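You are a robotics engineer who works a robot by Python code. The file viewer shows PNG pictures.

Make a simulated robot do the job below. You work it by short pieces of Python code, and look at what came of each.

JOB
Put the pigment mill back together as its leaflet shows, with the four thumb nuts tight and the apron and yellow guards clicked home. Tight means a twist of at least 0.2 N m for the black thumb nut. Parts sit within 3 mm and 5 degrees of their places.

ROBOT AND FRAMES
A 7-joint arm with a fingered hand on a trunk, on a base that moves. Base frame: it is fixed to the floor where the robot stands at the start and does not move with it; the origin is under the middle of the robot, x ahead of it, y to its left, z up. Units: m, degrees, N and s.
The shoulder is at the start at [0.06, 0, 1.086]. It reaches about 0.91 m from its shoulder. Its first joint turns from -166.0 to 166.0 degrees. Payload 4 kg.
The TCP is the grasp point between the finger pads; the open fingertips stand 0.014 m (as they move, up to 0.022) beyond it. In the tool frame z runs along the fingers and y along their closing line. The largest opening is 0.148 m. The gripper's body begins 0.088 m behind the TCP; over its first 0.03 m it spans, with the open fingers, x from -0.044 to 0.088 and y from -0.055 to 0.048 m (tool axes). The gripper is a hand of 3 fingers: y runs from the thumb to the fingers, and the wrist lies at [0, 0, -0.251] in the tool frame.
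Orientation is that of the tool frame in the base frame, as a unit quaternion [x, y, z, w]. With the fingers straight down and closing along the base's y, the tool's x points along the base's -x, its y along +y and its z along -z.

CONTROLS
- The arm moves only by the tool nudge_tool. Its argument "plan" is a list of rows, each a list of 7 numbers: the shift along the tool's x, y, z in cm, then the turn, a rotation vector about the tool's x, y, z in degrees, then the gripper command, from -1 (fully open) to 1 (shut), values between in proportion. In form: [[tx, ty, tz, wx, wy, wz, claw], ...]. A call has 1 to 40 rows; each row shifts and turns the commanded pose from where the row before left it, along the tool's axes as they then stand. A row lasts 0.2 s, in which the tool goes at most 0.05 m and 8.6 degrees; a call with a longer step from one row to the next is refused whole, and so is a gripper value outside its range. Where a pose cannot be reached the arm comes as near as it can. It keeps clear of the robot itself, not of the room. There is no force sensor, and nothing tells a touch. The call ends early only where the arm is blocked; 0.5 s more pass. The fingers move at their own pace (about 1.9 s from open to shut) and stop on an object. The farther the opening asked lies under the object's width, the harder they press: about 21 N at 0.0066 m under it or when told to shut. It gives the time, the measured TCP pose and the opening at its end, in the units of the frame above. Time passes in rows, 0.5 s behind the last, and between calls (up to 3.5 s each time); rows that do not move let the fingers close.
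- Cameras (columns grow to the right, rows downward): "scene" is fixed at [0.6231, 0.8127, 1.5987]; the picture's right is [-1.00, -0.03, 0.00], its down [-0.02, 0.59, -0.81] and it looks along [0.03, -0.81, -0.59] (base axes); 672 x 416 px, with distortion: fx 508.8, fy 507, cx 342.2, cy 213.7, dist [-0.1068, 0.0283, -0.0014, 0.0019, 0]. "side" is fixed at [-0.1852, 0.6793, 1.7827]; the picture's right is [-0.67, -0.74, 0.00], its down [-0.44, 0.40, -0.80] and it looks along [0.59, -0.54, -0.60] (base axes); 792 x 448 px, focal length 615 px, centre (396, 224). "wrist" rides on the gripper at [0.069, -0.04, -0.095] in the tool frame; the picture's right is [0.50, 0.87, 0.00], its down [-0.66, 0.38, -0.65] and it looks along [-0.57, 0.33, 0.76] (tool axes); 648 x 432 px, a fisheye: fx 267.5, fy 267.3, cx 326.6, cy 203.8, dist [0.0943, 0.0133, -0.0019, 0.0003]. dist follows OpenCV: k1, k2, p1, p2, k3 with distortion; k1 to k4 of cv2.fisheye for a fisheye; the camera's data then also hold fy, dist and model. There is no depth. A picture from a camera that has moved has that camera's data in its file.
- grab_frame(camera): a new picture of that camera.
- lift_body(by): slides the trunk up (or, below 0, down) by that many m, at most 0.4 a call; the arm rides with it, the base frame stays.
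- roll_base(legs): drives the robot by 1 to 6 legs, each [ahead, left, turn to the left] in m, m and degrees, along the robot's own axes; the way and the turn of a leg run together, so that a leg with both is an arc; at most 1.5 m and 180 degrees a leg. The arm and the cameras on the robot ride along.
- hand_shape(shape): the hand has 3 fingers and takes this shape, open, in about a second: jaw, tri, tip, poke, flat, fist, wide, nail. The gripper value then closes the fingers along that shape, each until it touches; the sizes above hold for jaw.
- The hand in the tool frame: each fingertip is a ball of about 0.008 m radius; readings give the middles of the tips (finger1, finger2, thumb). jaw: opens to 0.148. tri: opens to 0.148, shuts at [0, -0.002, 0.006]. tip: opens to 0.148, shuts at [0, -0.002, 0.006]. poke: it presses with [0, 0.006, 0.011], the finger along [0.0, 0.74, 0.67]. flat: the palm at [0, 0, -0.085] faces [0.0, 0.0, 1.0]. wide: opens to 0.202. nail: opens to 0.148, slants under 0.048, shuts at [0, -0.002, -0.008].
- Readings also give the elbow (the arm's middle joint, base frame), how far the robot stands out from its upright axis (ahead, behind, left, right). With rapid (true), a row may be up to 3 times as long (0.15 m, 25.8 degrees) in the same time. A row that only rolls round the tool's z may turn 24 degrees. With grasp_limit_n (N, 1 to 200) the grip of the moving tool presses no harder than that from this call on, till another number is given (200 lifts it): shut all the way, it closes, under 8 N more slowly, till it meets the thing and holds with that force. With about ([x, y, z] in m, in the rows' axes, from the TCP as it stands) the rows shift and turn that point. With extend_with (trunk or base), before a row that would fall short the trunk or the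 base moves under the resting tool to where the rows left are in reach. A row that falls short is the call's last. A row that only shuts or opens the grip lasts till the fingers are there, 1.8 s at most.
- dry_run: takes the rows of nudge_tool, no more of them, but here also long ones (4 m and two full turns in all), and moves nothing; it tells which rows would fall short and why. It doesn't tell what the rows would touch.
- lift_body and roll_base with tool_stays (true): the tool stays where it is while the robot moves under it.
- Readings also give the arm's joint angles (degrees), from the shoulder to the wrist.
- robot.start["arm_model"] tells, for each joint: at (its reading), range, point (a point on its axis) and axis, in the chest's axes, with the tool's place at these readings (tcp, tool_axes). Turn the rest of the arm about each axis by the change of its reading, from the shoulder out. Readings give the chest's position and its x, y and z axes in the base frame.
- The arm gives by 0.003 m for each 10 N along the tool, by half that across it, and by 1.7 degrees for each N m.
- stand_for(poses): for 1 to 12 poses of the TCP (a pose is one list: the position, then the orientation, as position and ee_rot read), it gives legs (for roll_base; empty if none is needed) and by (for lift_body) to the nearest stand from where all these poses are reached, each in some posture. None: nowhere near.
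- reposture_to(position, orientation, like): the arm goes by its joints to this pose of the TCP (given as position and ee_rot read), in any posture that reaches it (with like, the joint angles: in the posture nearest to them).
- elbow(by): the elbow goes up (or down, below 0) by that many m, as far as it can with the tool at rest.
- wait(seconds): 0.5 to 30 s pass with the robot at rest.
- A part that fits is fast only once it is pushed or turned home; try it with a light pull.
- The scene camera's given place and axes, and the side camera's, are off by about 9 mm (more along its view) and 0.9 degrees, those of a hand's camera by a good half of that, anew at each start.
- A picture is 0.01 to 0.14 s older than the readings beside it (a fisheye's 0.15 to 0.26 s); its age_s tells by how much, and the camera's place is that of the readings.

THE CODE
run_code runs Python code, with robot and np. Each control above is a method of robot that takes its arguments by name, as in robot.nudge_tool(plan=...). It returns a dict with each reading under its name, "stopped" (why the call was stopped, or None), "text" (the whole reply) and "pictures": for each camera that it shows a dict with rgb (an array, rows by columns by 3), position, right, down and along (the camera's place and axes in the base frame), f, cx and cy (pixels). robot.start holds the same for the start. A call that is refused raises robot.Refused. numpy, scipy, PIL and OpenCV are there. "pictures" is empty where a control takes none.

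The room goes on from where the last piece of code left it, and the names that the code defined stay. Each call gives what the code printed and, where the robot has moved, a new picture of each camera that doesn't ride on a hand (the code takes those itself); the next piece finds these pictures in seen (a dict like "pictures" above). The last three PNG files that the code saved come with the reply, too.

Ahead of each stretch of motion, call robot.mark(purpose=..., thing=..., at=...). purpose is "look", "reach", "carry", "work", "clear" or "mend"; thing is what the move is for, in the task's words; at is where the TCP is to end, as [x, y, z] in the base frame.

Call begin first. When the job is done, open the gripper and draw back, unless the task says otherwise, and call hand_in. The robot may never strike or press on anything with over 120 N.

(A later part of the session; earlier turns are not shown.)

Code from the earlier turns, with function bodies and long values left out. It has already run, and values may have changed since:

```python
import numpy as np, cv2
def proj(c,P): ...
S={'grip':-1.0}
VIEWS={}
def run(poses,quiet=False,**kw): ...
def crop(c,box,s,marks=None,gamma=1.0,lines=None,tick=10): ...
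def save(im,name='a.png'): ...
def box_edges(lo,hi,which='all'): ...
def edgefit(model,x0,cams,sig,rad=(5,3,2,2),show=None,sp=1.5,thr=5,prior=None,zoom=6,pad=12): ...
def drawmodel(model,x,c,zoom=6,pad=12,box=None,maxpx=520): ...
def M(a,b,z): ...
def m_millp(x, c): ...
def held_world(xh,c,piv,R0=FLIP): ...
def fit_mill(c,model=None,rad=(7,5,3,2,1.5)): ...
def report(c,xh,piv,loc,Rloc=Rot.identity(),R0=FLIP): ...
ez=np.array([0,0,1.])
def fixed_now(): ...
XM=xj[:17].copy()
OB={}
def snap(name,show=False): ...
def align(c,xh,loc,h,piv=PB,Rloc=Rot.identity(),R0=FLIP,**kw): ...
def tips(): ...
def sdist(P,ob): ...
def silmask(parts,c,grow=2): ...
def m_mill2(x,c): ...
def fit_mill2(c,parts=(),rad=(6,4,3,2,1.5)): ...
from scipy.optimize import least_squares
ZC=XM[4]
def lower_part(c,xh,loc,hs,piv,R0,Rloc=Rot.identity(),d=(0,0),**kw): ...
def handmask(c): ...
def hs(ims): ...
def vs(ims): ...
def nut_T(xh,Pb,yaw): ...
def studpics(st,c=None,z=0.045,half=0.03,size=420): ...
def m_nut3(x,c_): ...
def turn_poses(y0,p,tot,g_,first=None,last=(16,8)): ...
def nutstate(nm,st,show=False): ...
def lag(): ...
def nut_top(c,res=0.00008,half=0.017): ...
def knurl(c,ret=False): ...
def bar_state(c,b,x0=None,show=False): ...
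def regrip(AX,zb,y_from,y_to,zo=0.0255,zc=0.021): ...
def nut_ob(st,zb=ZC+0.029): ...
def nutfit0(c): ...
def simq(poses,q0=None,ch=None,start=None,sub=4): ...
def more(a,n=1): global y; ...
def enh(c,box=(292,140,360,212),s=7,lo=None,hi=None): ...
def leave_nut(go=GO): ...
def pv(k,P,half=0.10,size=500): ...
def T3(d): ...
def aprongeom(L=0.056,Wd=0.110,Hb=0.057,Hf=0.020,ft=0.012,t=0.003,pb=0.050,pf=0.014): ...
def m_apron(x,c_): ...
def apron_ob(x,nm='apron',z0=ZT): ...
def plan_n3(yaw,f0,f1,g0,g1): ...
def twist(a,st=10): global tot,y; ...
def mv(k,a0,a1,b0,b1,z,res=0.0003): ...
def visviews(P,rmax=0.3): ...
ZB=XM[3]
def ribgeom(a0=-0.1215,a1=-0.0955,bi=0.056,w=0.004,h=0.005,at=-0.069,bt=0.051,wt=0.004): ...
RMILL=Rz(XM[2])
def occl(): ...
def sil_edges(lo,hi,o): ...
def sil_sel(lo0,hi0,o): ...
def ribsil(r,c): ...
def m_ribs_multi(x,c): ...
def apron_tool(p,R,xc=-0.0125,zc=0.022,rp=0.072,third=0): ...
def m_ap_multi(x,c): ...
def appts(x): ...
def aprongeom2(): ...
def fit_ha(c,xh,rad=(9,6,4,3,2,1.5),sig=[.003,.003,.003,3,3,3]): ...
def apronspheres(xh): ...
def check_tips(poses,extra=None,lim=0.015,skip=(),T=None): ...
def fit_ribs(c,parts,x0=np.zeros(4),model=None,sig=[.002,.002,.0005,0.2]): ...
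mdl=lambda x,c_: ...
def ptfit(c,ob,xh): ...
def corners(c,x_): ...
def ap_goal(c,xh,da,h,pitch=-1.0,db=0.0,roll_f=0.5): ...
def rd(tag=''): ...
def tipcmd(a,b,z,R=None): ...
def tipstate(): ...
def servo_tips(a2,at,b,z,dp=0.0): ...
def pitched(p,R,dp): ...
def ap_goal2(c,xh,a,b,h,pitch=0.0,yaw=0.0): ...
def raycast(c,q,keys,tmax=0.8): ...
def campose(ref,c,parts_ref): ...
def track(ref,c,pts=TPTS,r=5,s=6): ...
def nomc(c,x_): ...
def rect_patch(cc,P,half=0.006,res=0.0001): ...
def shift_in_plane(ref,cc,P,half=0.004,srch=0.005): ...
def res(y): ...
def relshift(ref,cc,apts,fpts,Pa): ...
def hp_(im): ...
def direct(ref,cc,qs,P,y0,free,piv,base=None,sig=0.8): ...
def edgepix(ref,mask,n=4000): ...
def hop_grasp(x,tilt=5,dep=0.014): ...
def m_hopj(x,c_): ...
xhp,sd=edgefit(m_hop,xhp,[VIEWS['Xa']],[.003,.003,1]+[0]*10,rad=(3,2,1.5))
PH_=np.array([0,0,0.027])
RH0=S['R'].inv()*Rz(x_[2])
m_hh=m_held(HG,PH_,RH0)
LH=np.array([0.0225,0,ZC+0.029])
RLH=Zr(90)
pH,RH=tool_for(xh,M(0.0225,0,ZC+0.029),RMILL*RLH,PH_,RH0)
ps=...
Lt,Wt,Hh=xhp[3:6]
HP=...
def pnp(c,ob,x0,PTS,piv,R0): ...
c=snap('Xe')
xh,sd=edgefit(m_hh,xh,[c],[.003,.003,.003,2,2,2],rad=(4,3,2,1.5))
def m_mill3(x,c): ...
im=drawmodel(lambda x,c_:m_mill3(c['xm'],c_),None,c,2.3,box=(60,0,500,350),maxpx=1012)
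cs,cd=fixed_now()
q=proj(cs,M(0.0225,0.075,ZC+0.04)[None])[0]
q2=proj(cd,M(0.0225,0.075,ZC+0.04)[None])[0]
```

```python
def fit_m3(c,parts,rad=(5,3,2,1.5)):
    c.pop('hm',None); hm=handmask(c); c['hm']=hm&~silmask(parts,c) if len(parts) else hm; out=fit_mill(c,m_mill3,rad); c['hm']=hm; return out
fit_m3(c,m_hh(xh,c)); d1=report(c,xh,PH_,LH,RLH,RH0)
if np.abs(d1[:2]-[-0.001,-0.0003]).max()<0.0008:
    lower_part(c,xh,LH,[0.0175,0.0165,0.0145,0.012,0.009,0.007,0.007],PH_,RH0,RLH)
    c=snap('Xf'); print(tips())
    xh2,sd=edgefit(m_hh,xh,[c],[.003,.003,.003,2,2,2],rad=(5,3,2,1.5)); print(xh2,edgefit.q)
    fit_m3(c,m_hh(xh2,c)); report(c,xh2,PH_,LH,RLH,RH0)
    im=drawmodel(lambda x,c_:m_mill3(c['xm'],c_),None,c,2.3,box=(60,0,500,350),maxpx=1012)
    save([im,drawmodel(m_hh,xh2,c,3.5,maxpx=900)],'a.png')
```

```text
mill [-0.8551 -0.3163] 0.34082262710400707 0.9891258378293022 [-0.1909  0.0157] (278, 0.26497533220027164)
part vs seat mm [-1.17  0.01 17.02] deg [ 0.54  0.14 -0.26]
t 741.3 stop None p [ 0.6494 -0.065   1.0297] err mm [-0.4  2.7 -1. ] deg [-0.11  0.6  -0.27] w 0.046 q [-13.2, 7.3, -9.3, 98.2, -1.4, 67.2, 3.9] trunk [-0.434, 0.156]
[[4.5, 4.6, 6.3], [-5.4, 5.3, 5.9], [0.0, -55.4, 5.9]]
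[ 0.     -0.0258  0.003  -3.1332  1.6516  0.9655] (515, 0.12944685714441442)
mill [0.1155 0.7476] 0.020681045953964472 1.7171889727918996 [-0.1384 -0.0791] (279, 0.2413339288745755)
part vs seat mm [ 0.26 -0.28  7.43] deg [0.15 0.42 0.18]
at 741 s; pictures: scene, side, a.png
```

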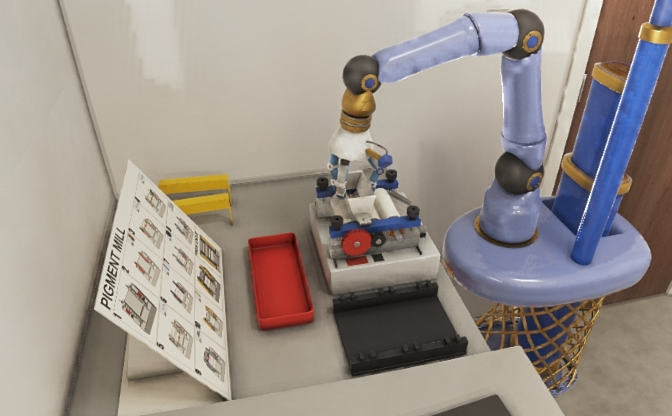

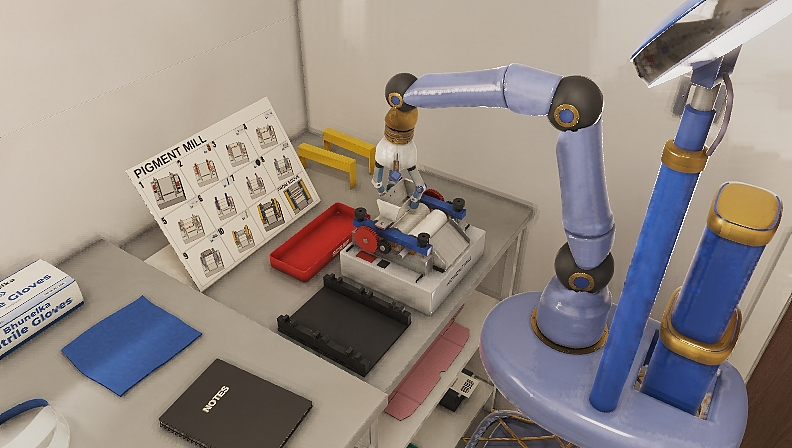

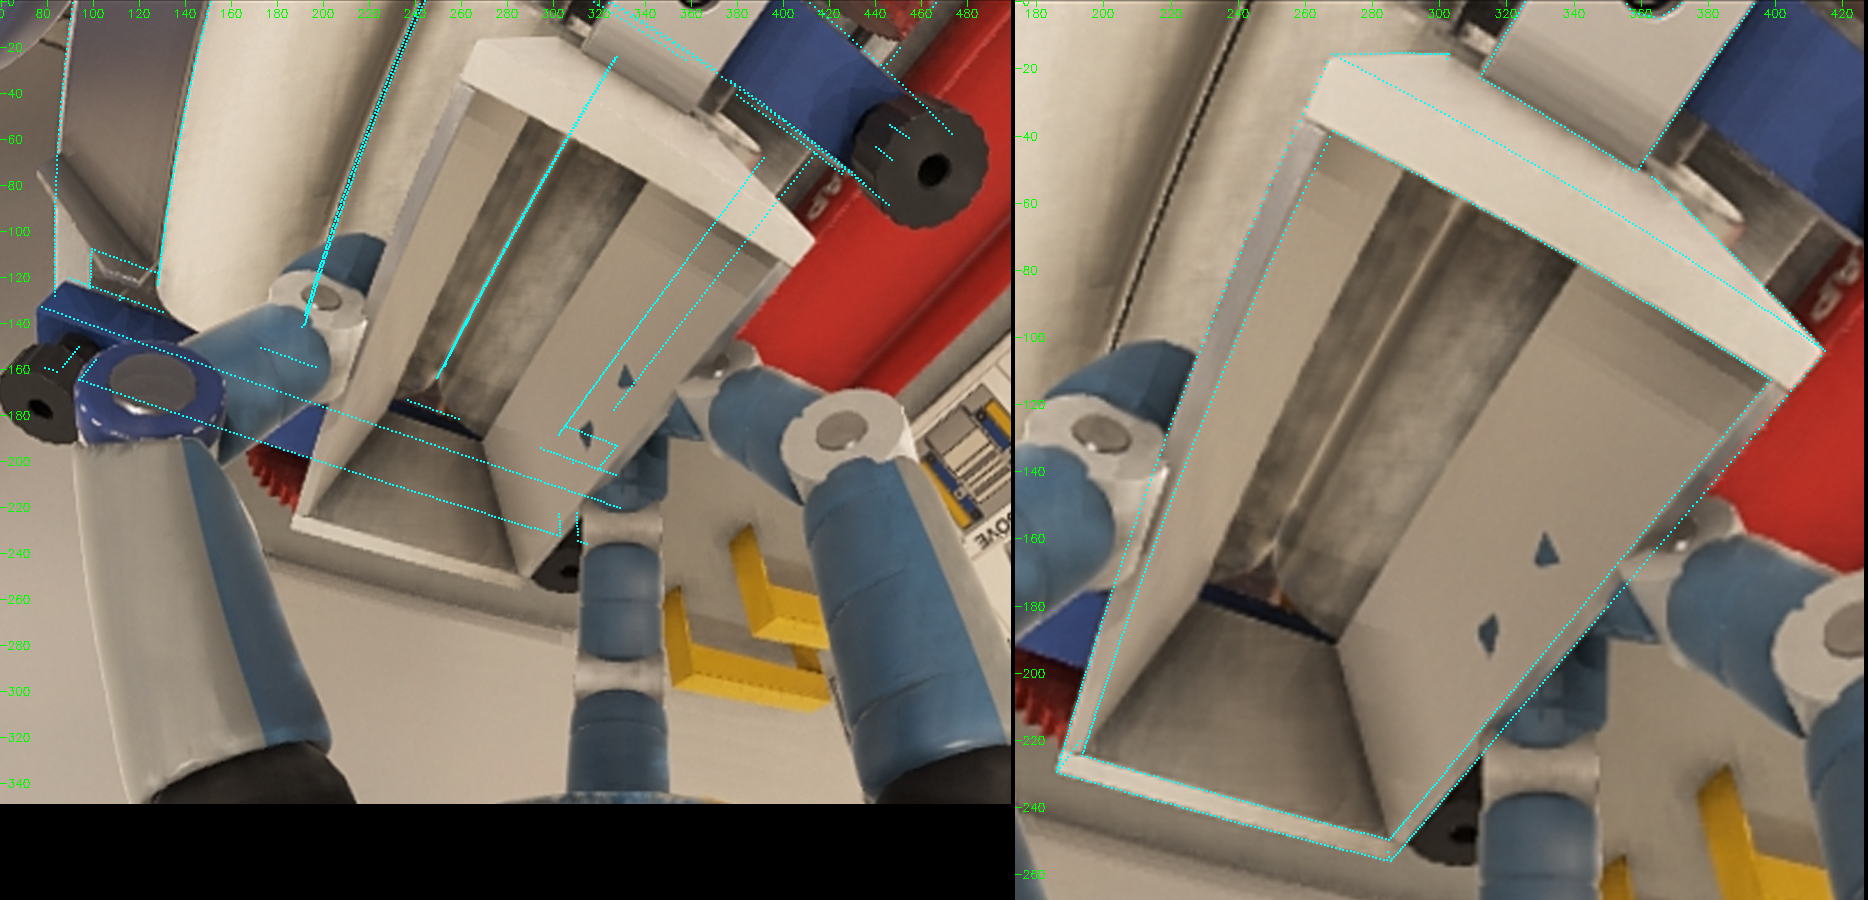

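```python
xh=xh2; cp=S['cp'].copy()
run([(cp-ez*h,S['cR'],1.0) for h in (0.002,0.005,0.0075,0.009,0.009)])
c=snap('Xg'); print(tips())
xh2,sd=edgefit(m_hh,xh,[c],[.003,.003,.003,2,2,2],rad=(5,3,2,1.5)); print(xh2,edgefit.q)
fit_m3(c,m_hh(xh2,c)); report(c,xh2,PH_,LH,RLH,RH0)
im=drawmodel(lambda x,c_:m_mill3(c['xm'],c_),None,c,2.3,box=(60,0,500,350),maxpx=1012)
save([im,drawmodel(m_hh,xh2,c,3.5,maxpx=900)],'a.png')
```

```text
t 742.6 stop None p [ 0.6493 -0.0663  1.0209] err mm [-0.5  1.4 -0.8] deg [-0.09  0.44 -0.27] w 0.046 q [-13.2, 7.4, -9.3, 99.7, -1.4, 65.6, 4.0] trunk [-0.434, 0.156]
[[4.5, 4.6, 6.3], [-5.4, 5.3, 5.9], [0.0, -55.4, 5.9]]
[ 0.     -0.0257  0.0029 -3.2107  1.4872  0.9591] (524, 0.13267895293237794)
mill [0.1031 0.3319] 0.27026186767393023 1.9722724553658386 [-0.1191 -0.1414] (274, 0.24685084618680217)
part vs seat mm [-0.32 -0.86 -1.59] deg [-0.01  0.3  -0.1 ]
at 743 s; pictures: scene, side, a.png
```

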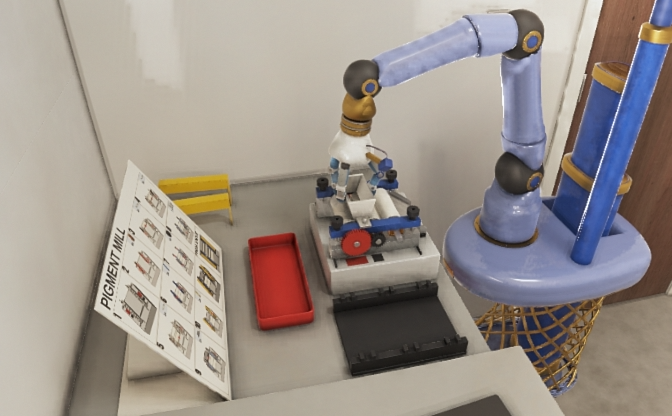

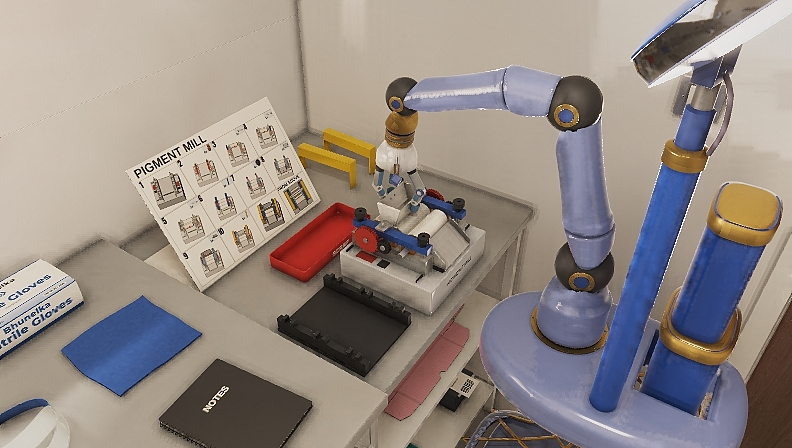

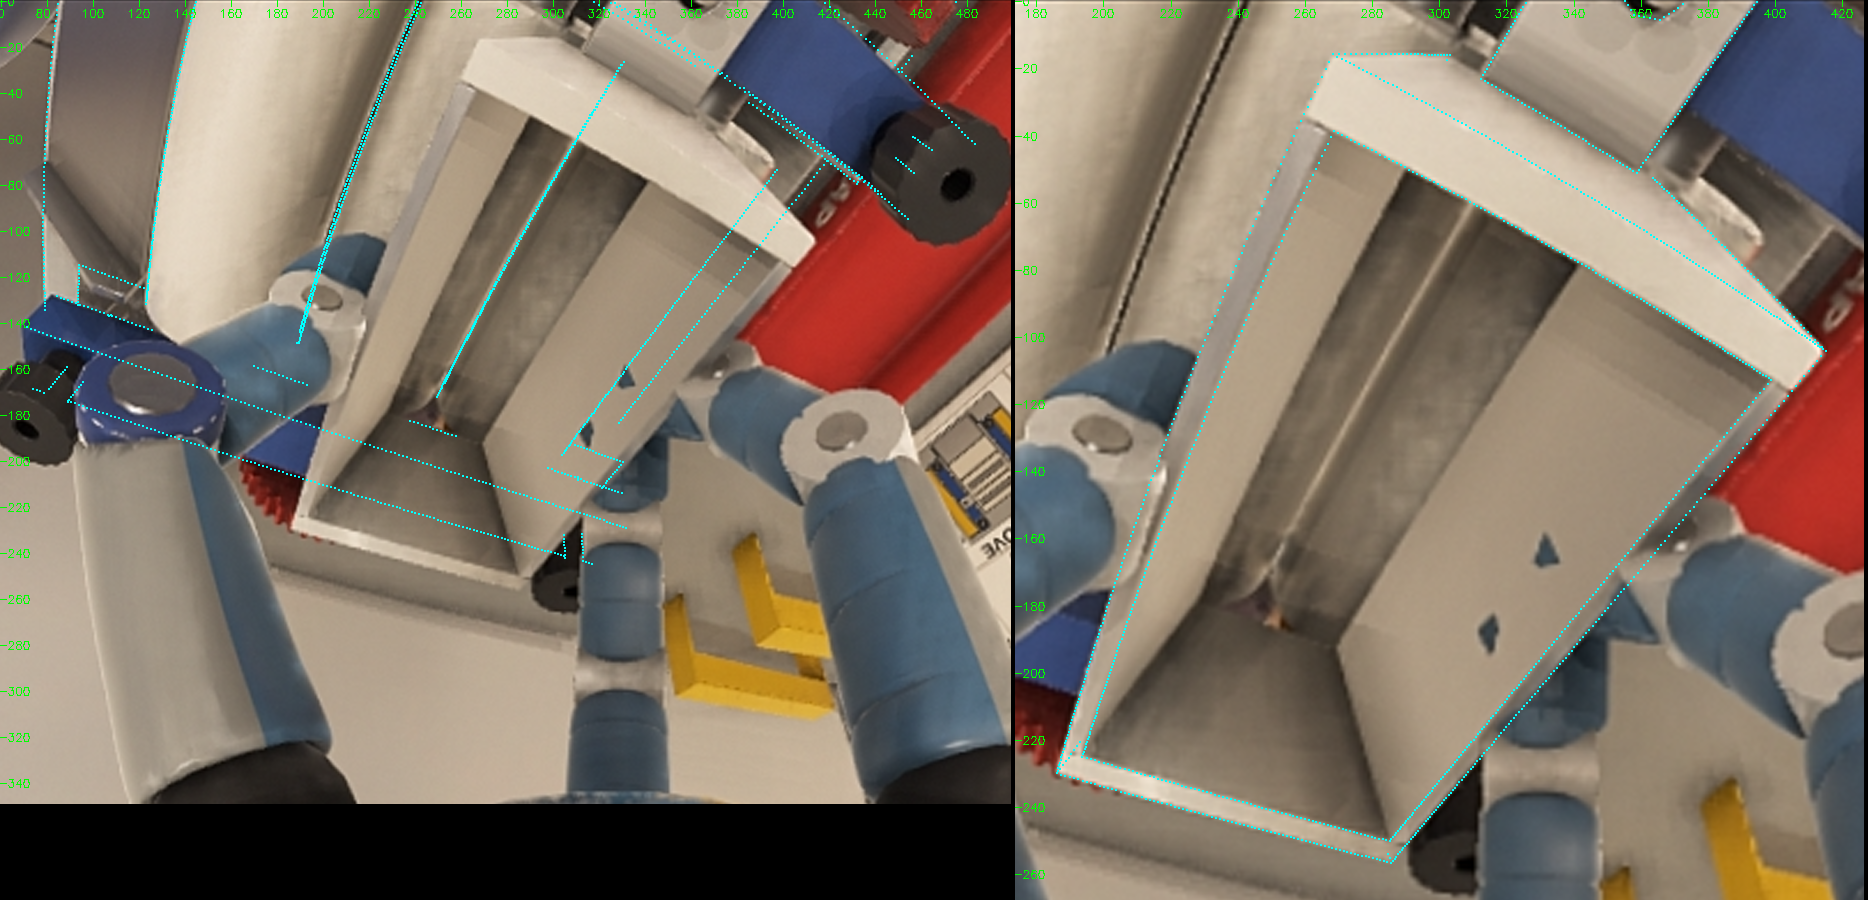

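```python
xh=xh2
ks=['Pb','Pd','Pf','Pg','Qa','Qc','Qe','Qg1','Xd']
save(vs([hs([VIEWS[k]['rgb'] for k in ks[i:i+3]]) for i in (0,3,6)]),'a.png')
cs,cd=fixed_now()
save([crop(cs,(140,150,260,240),7),crop(cd,(280,115,400,205),7)],'b.png')
```

```text
at 743 s; pictures: a.png, b.png
```

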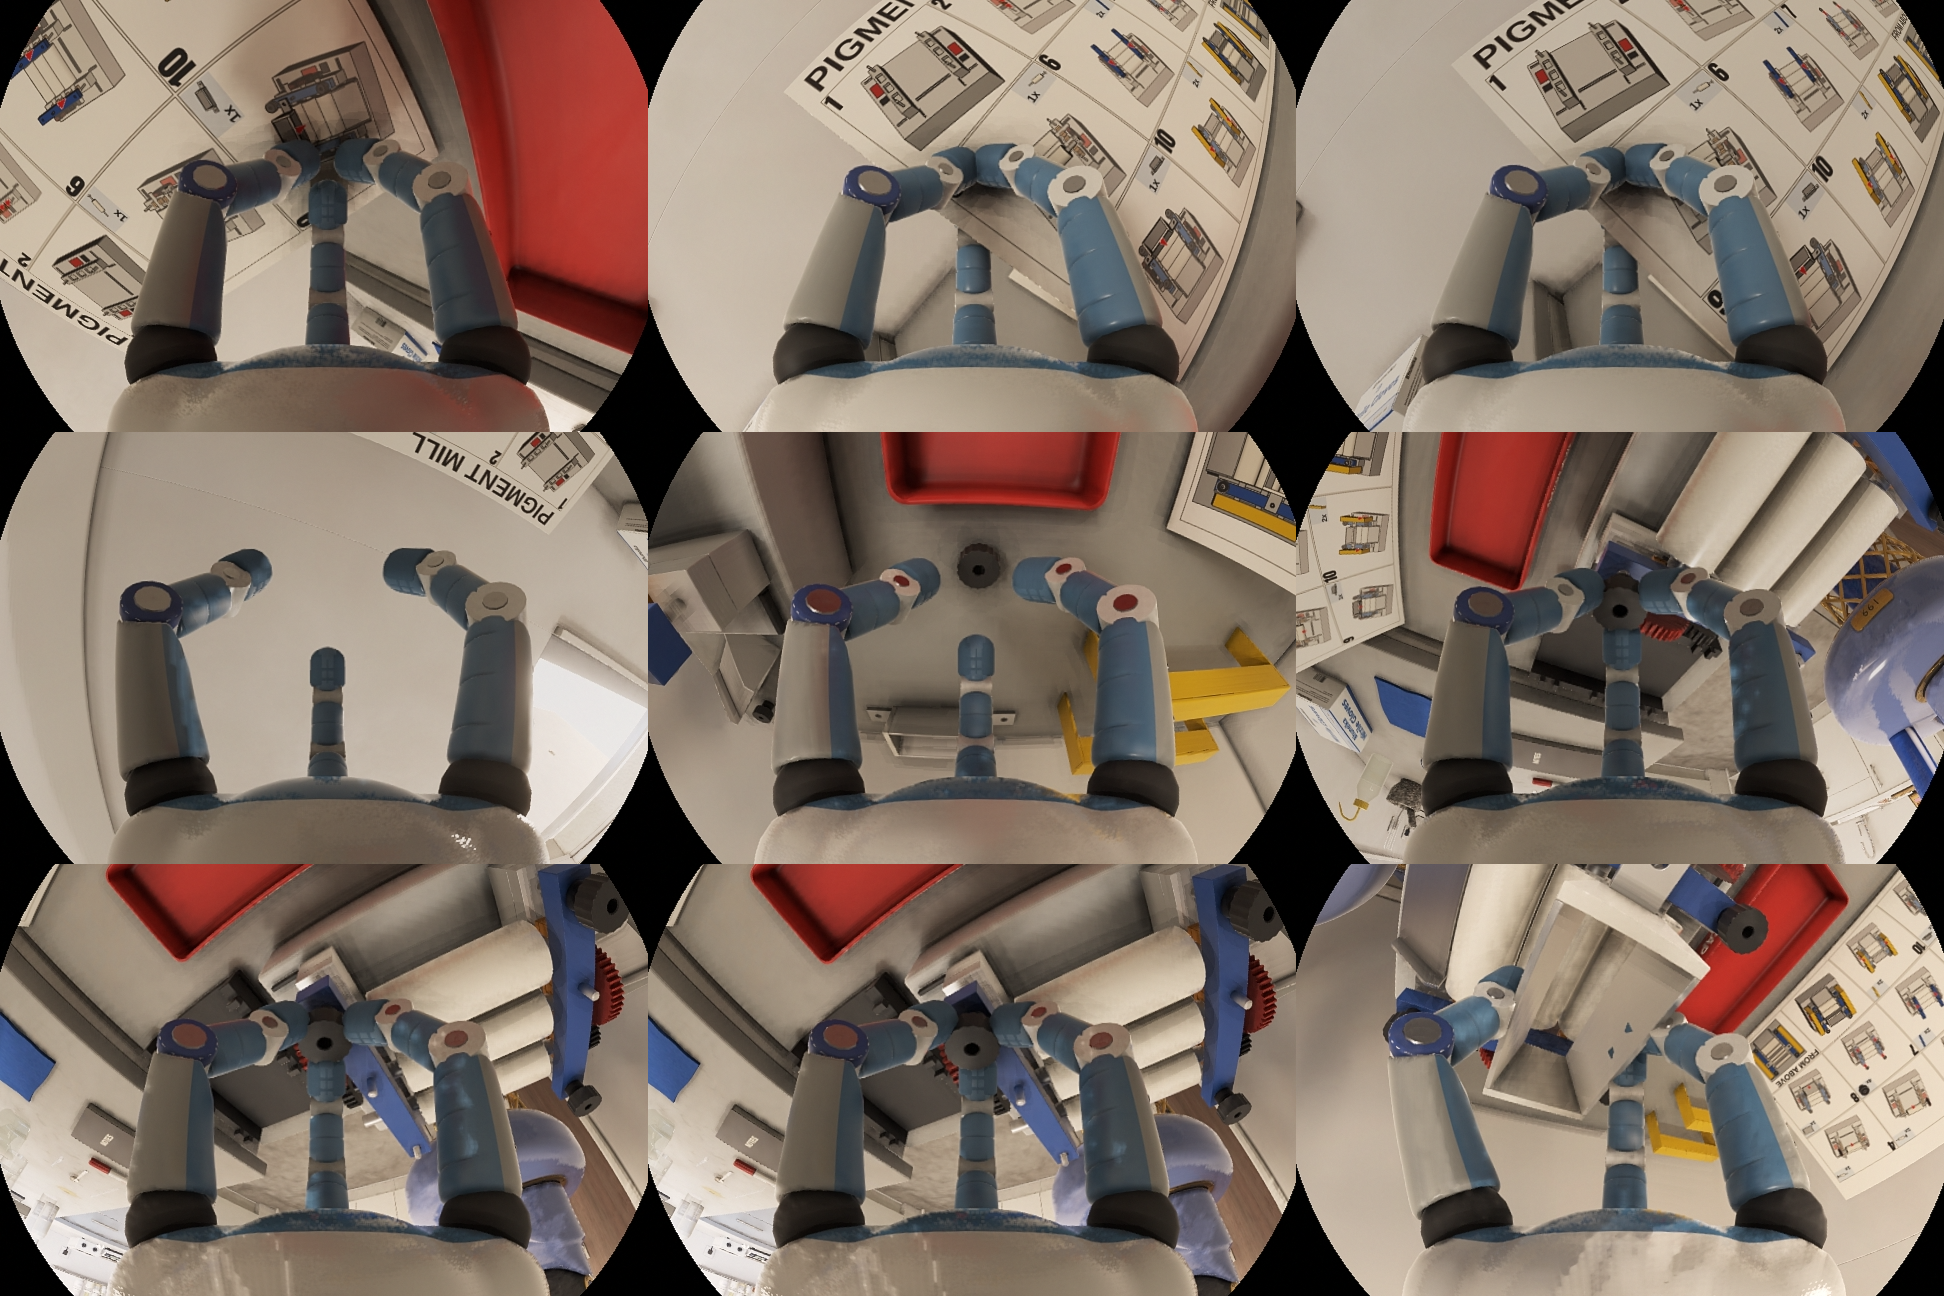

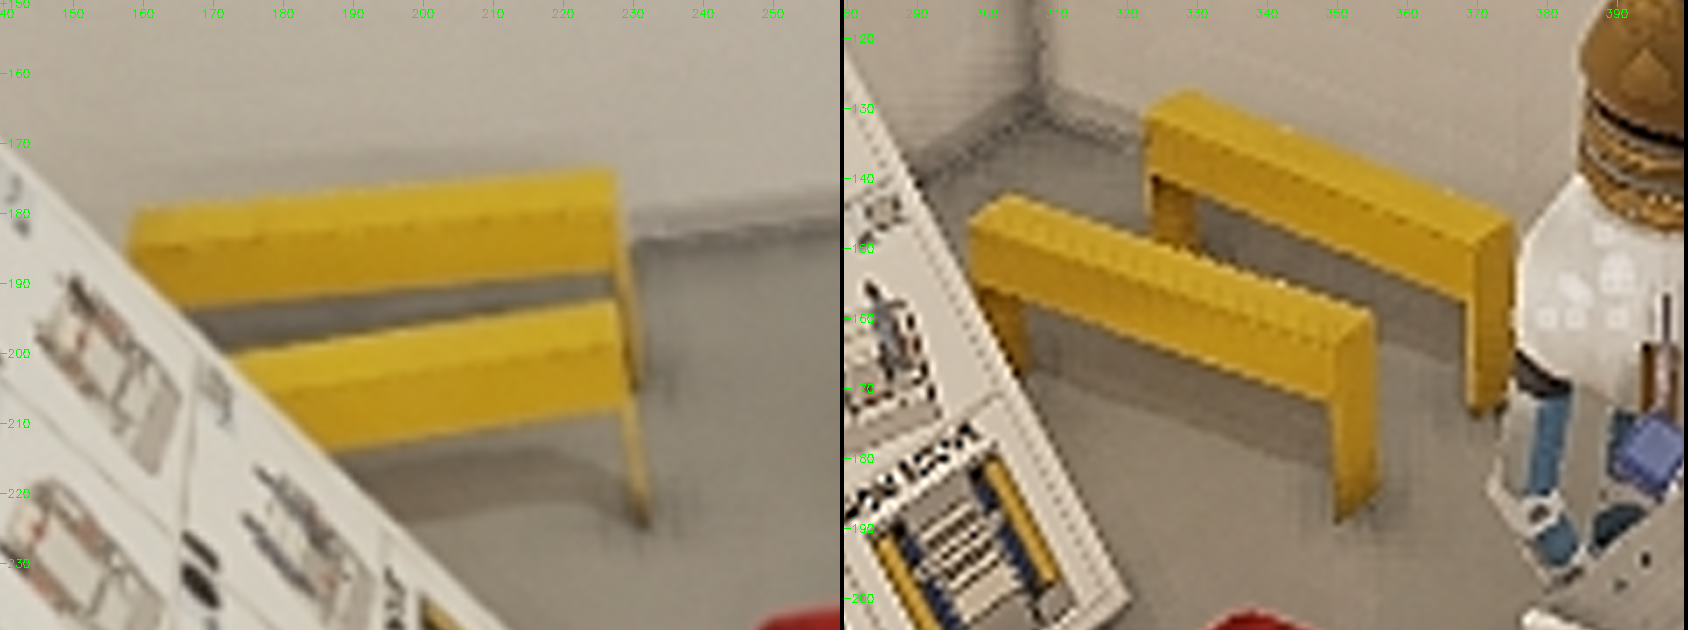

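```python
ks=[k for k in VIEWS if k[0] in 'O']; print(ks)
def yel(c): 
    im=c['rgb'].astype(int); return ((im[...,0]>120)&(im[...,2]<60)&(im[...,1]>0.6*im[...,0])).sum()
ys=sorted([(yel(VIEWS[k]),k) for k in VIEWS],reverse=True)[:30]; print(ys)
ks=[k for _,k in ys][::2][:12]
def lab(k): im=VIEWS[k]['rgb'].copy(); cv2.putText(im,k,(20,30),0,1,(0,255,0),2); return im
save(vs([hs([lab(k) for k in ks[i:i+3]]) for i in (0,3,6,9)]),'a.png')
```

```text
['Oa', 'Ob', 'Oc', 'Od', 'Oe', 'Og', 'Oh', 'Oi0', 'Oi1', 'Oj', 'Ok', 'Ol', 'Om', 'On', 'Oo', 'Op', 'Oq', 'Or', 'Os', 'Ot', 'Ou', 'Ov']
[(np.int64(60122), 'B5b'), (np.int64(45399), 'B4b'), (np.int64(24314), 'B5a'), (np.int64(20747), 'Gm'), (np.int64(20582), 'B4a'), (np.int64(16390), 'B3b'), (np.int64(16136), 'B3a'), (np.int64(15219), 'Gk'), (np.int64(14692), 'Gj'), (np.int64(13564), 'Gl'), (np.int64(11969), 'B6a'), (np.int64(11851), 'Gd'), (np.int64(11465), 'Gn'), (np.int64(11291), 'Gi'), (np.int64(10842), 'Ga'), (np.int64(10551), 'B3e'), (np.int64(9984), 'Ge'), (np.int64(9797), 'Gf'), (np.int64(9718), 'B3d'), (np.int64(9430), 'Gc'), (np.int64(9350), 'Oa'), (np.int64(9256), 'B3c'), (np.int64(9196), 'Gg'), (np.int64(8653), 'Gh'), (np.int64(8503), 'B3f'), (np.int64(8280), 'Qa'), (np.int64(8216), 'Os'), (np.int64(8152), 'Gb'), (np.int64(6467), 'R2r'), (np.int64(6365), 'R2s')]
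at 743 s; pictures: a.png
```

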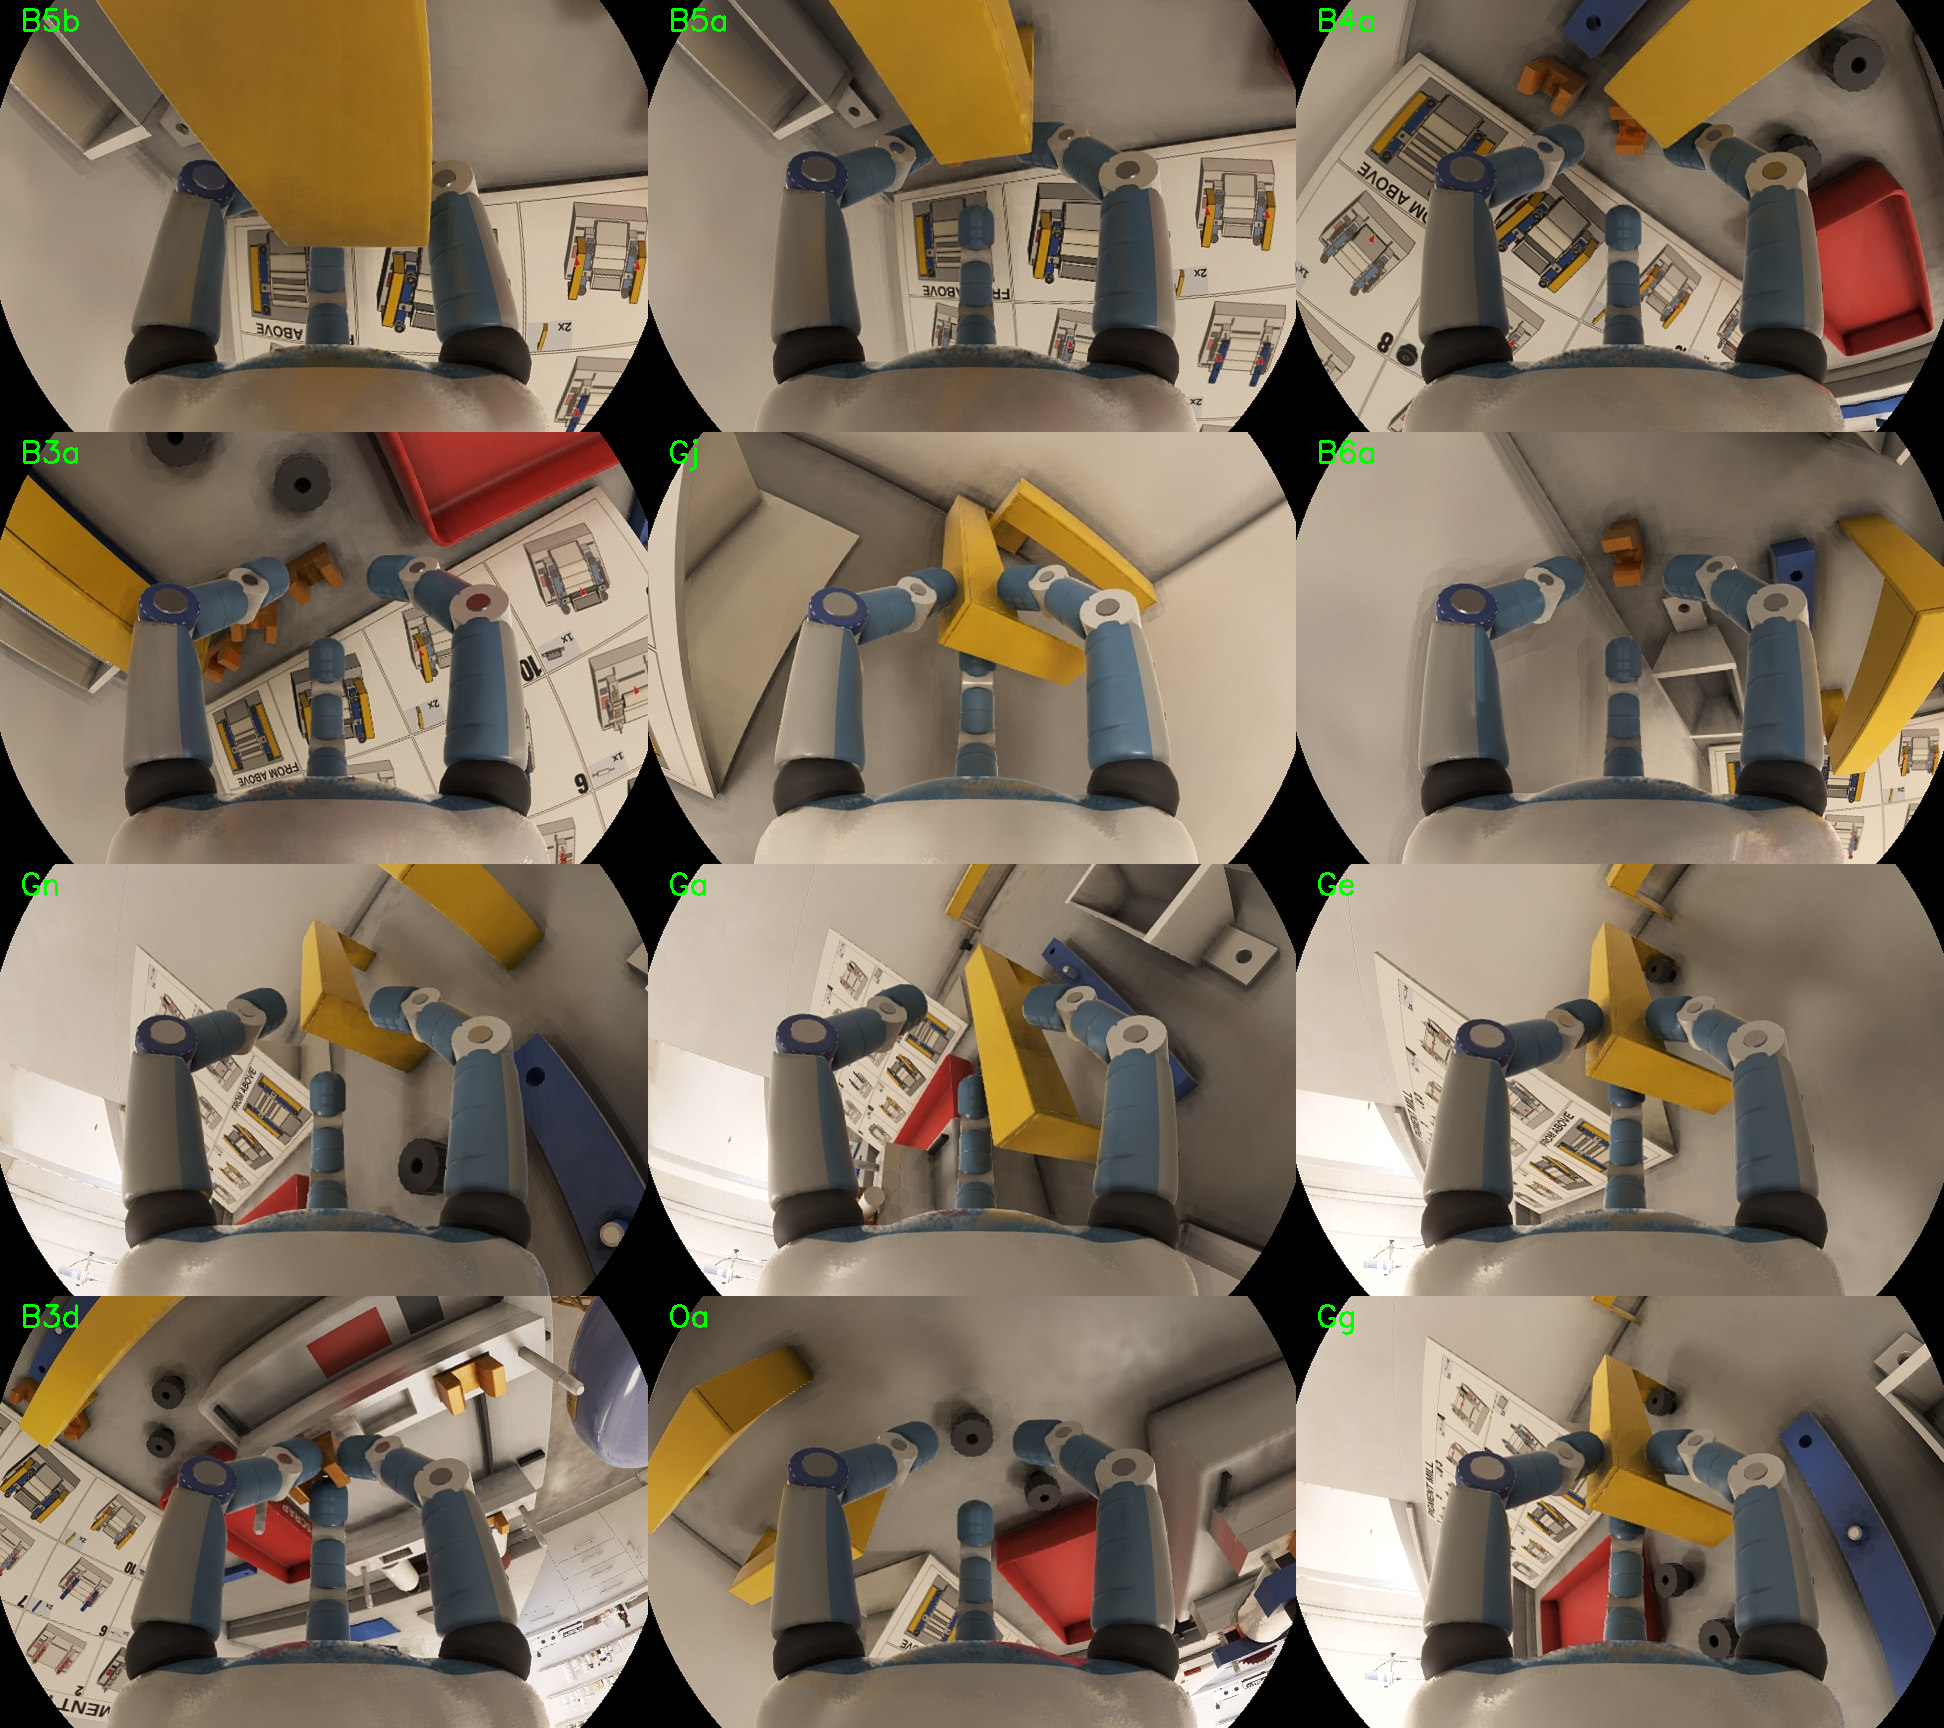

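```python
def visrib(P,rmax=0.26):
    o=[]
    occ=[OB[k] for k in ('cheekL','cheekR')]
    for k,cc in VIEWS.items():
        dv=P-cc['position']; r=np.linalg.norm(dv,axis=1)
        if (dv@cc['along']/r).min()<0.3 or r.mean()>rmax: continue
        q=proj(cc,P); ok=(q[:,0]>20)&(q[:,0]<628)&(q[:,1]>5)&(q[:,1]<420)&(np.hypot(q[:,0]-326,q[:,1]-204)<310)
        if not ok.all(): continue
        hm=handmask(cc)
        if not hm[q[:,1].astype(int),q[:,0].astype(int)].all(): continue
        L=np.vstack([np.linspace(p,cc['position'],60)[2:] for p in P])
        if min(sdist(L,o_).min() for o_ in occ)<0: continue
        o.append((round(float(r.mean()),3),k))
    return sorted(o)
RV={}
for sa in (-1,1):
    for sb in (-1,1):
        P=np.array([M(sa*0.091,sb*b_,ZB+0.008) for b_ in (0.097,0.104,0.118)]); RV[sa,sb]=visrib(P); print(sa,sb,len(RV[sa,sb]),RV[sa,sb][:40])
```

```text
-1 -1 90 [(0.157, 'Tj'), (0.157, 'Tt'), (0.158, 'Up'), (0.158, 'Uu'), (0.158, 'Uu0'), (0.159, 'Tk'), (0.159, 'Tu'), (0.159, 'Ua'), (0.159, 'Ud'), (0.159, 'Uq'), (0.16, 'Ub'), (0.16, 'Uh'), (0.16, 'Ul'), (0.16, 'Vb'), (0.16, 'Vi'), (0.16, 'Wa'), (0.161, 'Tm'), (0.161, 'Tn'), (0.161, 'Tp'), (0.161, 'Tv'), (0.161, 'Uk4'), (0.161, 'Ur'), (0.161, 'Us0'), (0.161, 'Ut0'), (0.161, 'Wb'), (0.162, 'Tz'), (0.162, 'Uc'), (0.162, 'Ue'), (0.162, 'Uk3'), (0.162, 'Um'), (0.162, 'Un'), (0.162, 'Uv'), (0.162, 'Va'), (0.162, 'Vc'), (0.162, 'Ve'), (0.162, 'b1c'), (0.162, 'b1g'), (0.163, 'Ti'), (0.163, 'Ts'), (0.163, 'Uk2')]
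-1 1 21 [(0.155, 'b2g'), (0.155, 'b2h'), (0.161, 'b2f'), (0.164, 'b2e'), (0.178, 'b2i'), (0.178, 'b2j'), (0.178, 'b2k'), (0.186, 'R2i'), (0.194, 'Si'), (0.199, 'Sk'), (0.201, 'R0n'), (0.211, 'Sl'), (0.232, 'Tr'), (0.234, 'Uw'), (0.239, 'R0c'), (0.24, 'R0a'), (0.243, 'Ux'), (0.249, 'Sm'), (0.249, 'Uf'), (0.255, 'Op'), (0.255, 'Wc0')]
1 -1 33 [(0.153, 'Na'), (0.177, 'B3e'), (0.184, 'B3d'), (0.184, 'Ma'), (0.187, 'No'), (0.187, 'Oa'), (0.189, 'Nm'), (0.19, 'B3c'), (0.19, 'Nj'), (0.19, 'Np'), (0.192, 'Ni'), (0.192, 'Ov'), (0.193, 'Nh'), (0.194, 'Ga'), (0.196, 'Ou'), (0.197, 'Me'), (0.197, 'Nf'), (0.197, 'Ng'), (0.198, 'Ne'), (0.2, 'Gc'), (0.201, 'Nd'), (0.204, 'Gb'), (0.204, 'Ot'), (0.205, 'Md'), (0.207, 'Nn'), (0.208, 'Nk'), (0.21, 'Gh'), (0.21, 'Nc'), (0.21, 'Or'), (0.212, 'Mc'), (0.247, 'Od'), (0.256, 'Ob'), (0.256, 'Oc')]
1 1 20 [(0.159, 'R1b'), (0.174, 'R1c'), (0.174, 'R1d'), (0.189, 'R1a'), (0.192, 'Sm'), (0.193, 'So'), (0.2, 'Sn'), (0.205, 'Qg1'), (0.207, 'Qg0'), (0.208, 'Qf'), (0.211, 'Qe'), (0.219, 'B6h'), (0.221, 'B6g'), (0.222, 'B6e'), (0.224, 'B6d'), (0.227, 'B6c'), (0.247, 'R0s'), (0.253, 'b2g'), (0.253, 'b2h'), (0.257, 'b2f')]
at 743 s; pictures: none, as the robot has not moved
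```

```python
def ribbox(sa,sb,ai=0.089,w=0.004,b0=0.091,b1=0.117,h=0.008):
    a=sorted([sa*ai,sa*(ai+w)]); b=sorted([sb*b0,sb*b1]); return (a[0],b[0],0),(a[1],b[1],h)
def ribcrop(k,sa,sb,par=(),s=9,half=24,draw=True):
    cc=VIEWS[k]; lo,hi=ribbox(sa,sb,*par); mp,mR=cc.get('mill_fit',(M(0,0,0),RMILL))
    L=[proj(cc,mp+mR.apply(np.array(e)+[0,0,ZB])) for e in box_edges(lo,hi)]
    q=np.mean(np.vstack(L),0); im=crop(cc,(q[0]-half,q[1]-half,q[0]+half,q[1]+half),s,gamma=0.55,marks=np.vstack(L) if draw else None); cv2.putText(im,k,(30,50),0,0.8,(255,255,0),2); return im
sel={(-1,-1):['Tj','Ur','b1c','Wc0'],(-1,1):['b2g','b2e','b2i','Si'],(1,-1):['Na','B3d','Ma','Oa'],(1,1):['R1b','R1c','Sm','Qe']}
save(vs([hs([ribcrop(k,*s_,s=8,half=29) for k in ks]) for s_,ks in sel.items()]),'a.png')
```

```text
at 743 s; pictures: a.png
```

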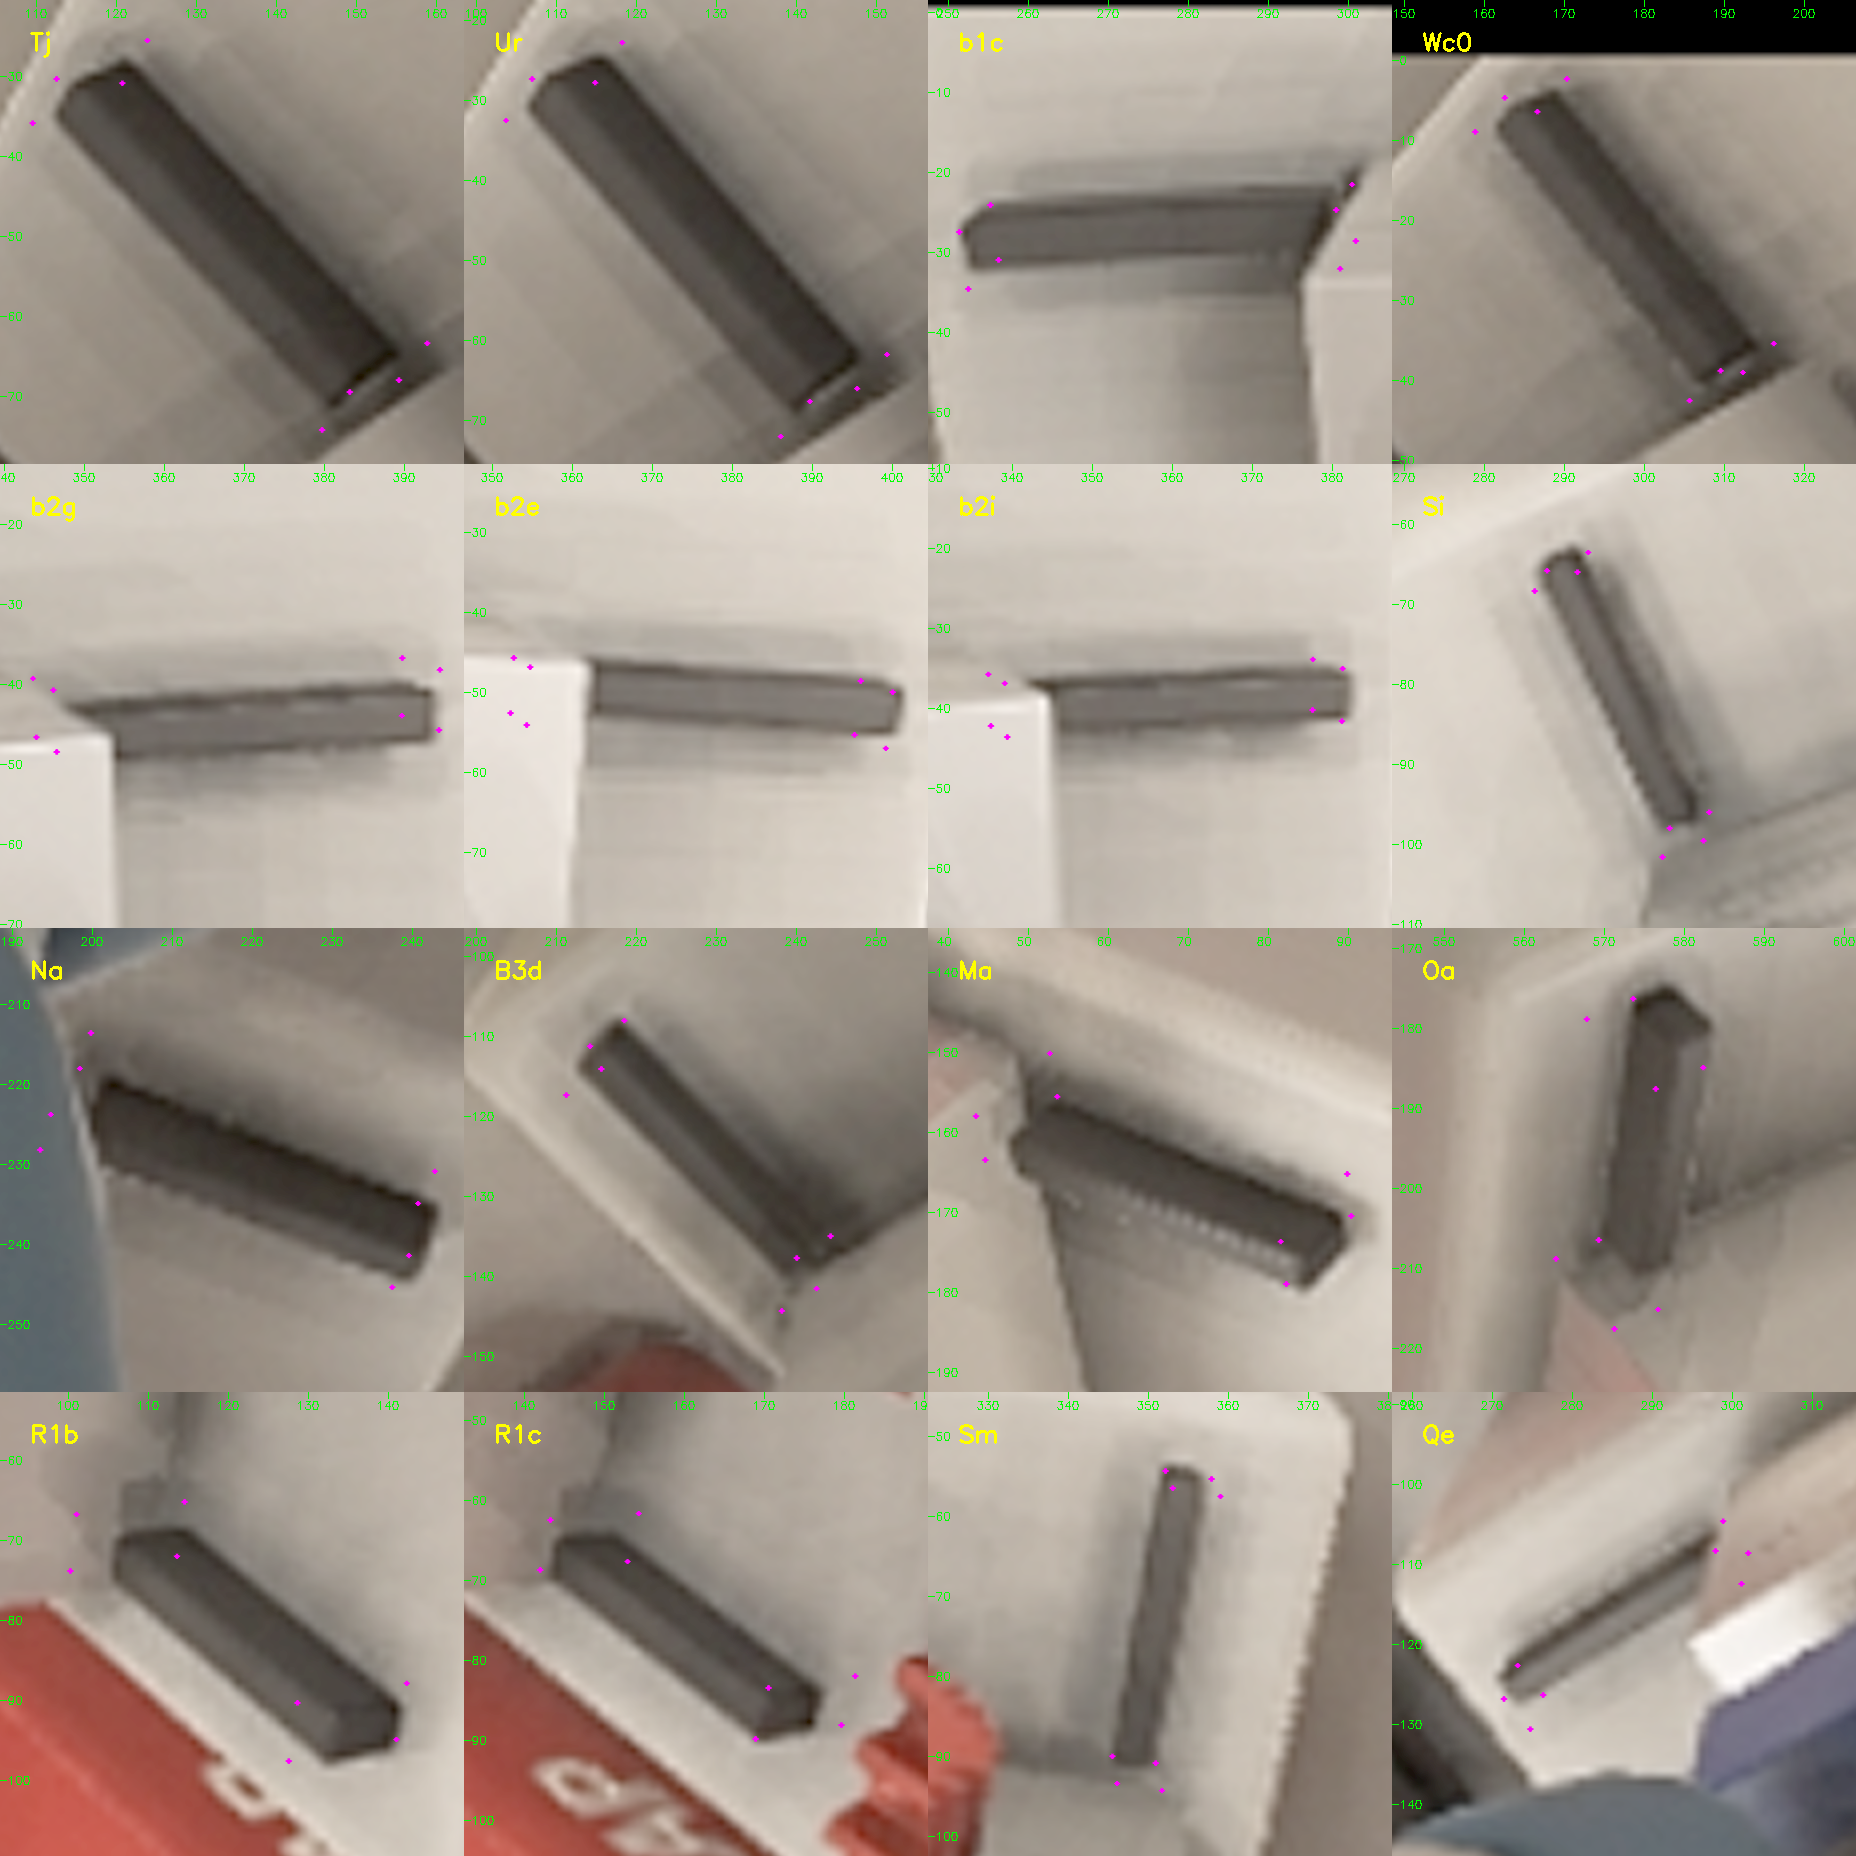

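```python
print(XM)
import io,contextlib
def boxsil(lo,hi,o):
    """silhouette edges of a box seen from o"""
    lo=np.array(lo);hi=np.array(hi); out=[]
    for e0,e1 in box_edges(lo,hi):
        e0=np.array(e0);e1=np.array(e1); ax=np.argmax(np.abs(e1-e0)); f=[]
        for j in range(3):
            if j==ax: continue
            f.append(o[j]>hi[j] if abs(e0[j]-hi[j])<1e-9 else o[j]<lo[j])
        if f[0]!=f[1]: out.append((e0,e1))
    return out
use=[('Tj',-1,-1),('Ur',-1,-1),('b1c',-1,-1),('Wc0',-1,-1),('b2g',-1,1),('b2e',-1,1),('b2i',-1,1),('Si',-1,1),('B3d',1,-1),('Ma',1,-1),('R1c',1,1),('Sm',1,1),('Qe',1,1),('Na',1,-1),('R1b',1,1)]
for k,sa,sb in use:
    cc=VIEWS[k]; cc.pop('hm',None)
    with contextlib.redirect_stdout(io.StringIO()): fit_mill(cc,m_millp,rad=(6,4,3,2,1.5))
    cc['mill_fit']=cc['mill']; print(k,np.round((cc['xm'][:2]-XM[:2])*1000,1),np.round(cc['xm'][3]*1000,1),edgefit.q)
par=(0.0895,0.003,0.093,0.117,0.006)
save(vs([hs([ribcrop(k,sa,sb,par,s=7.5,half=25) for k,sa,sb in use[i:i+5]]) for i in (0,5,10)]),'a.png')
```

```text
[ 0.5599 -0.2385 -0.6307  0.9205  0.9587  0.1242 -0.1315  0.1043  0.075   0.028  -0.0947  0.0948  0.0449  0.0311  0.0172  0.0799  0.9987]
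Tj [-1.5  1.3] -0.1 (337, 0.25452016090595947)
Ur [-1.1  0.6] 0.1 (364, 0.2797852502755479)
b1c [-1.7  0.8] 0.3 (626, 0.1436969841266607)
Wc0 [ 2.9 -0.3] -0.8 (393, 0.3631921703089189)
b2g [ 1.1 -0.1] -0.0 (656, 0.13778455800166406)
b2e [-1.1  0.4] 0.5 (640, 0.14981053055922686)
b2i [-0.5 -0.3] 2.9 (649, 0.15183682148501954)
Si [0.2 0.7] 0.6 (383, 0.2303180398832415)
B3d [-0.8 -0.1] -0.8 (728, 0.20429580528078228)
Ma [-0.1 -0.6] 0.0 (257, 0.3140035688456075)
R1c [0.1 2.6] 2.4 (76, 0.17114411214664327)
Sm [-0.4  0.8] -0.1 (371, 0.24283624617797958)
Qe [-0.1 -0.4] -1.6 (439, 0.33281214217293537)
Na [-0.7 -0.9] 0.3 (88, 0.07733460384224121)
R1b [0.4 1.2] -0.2 (45, 0.12743138806858423)
at 743 s; pictures: a.png
```

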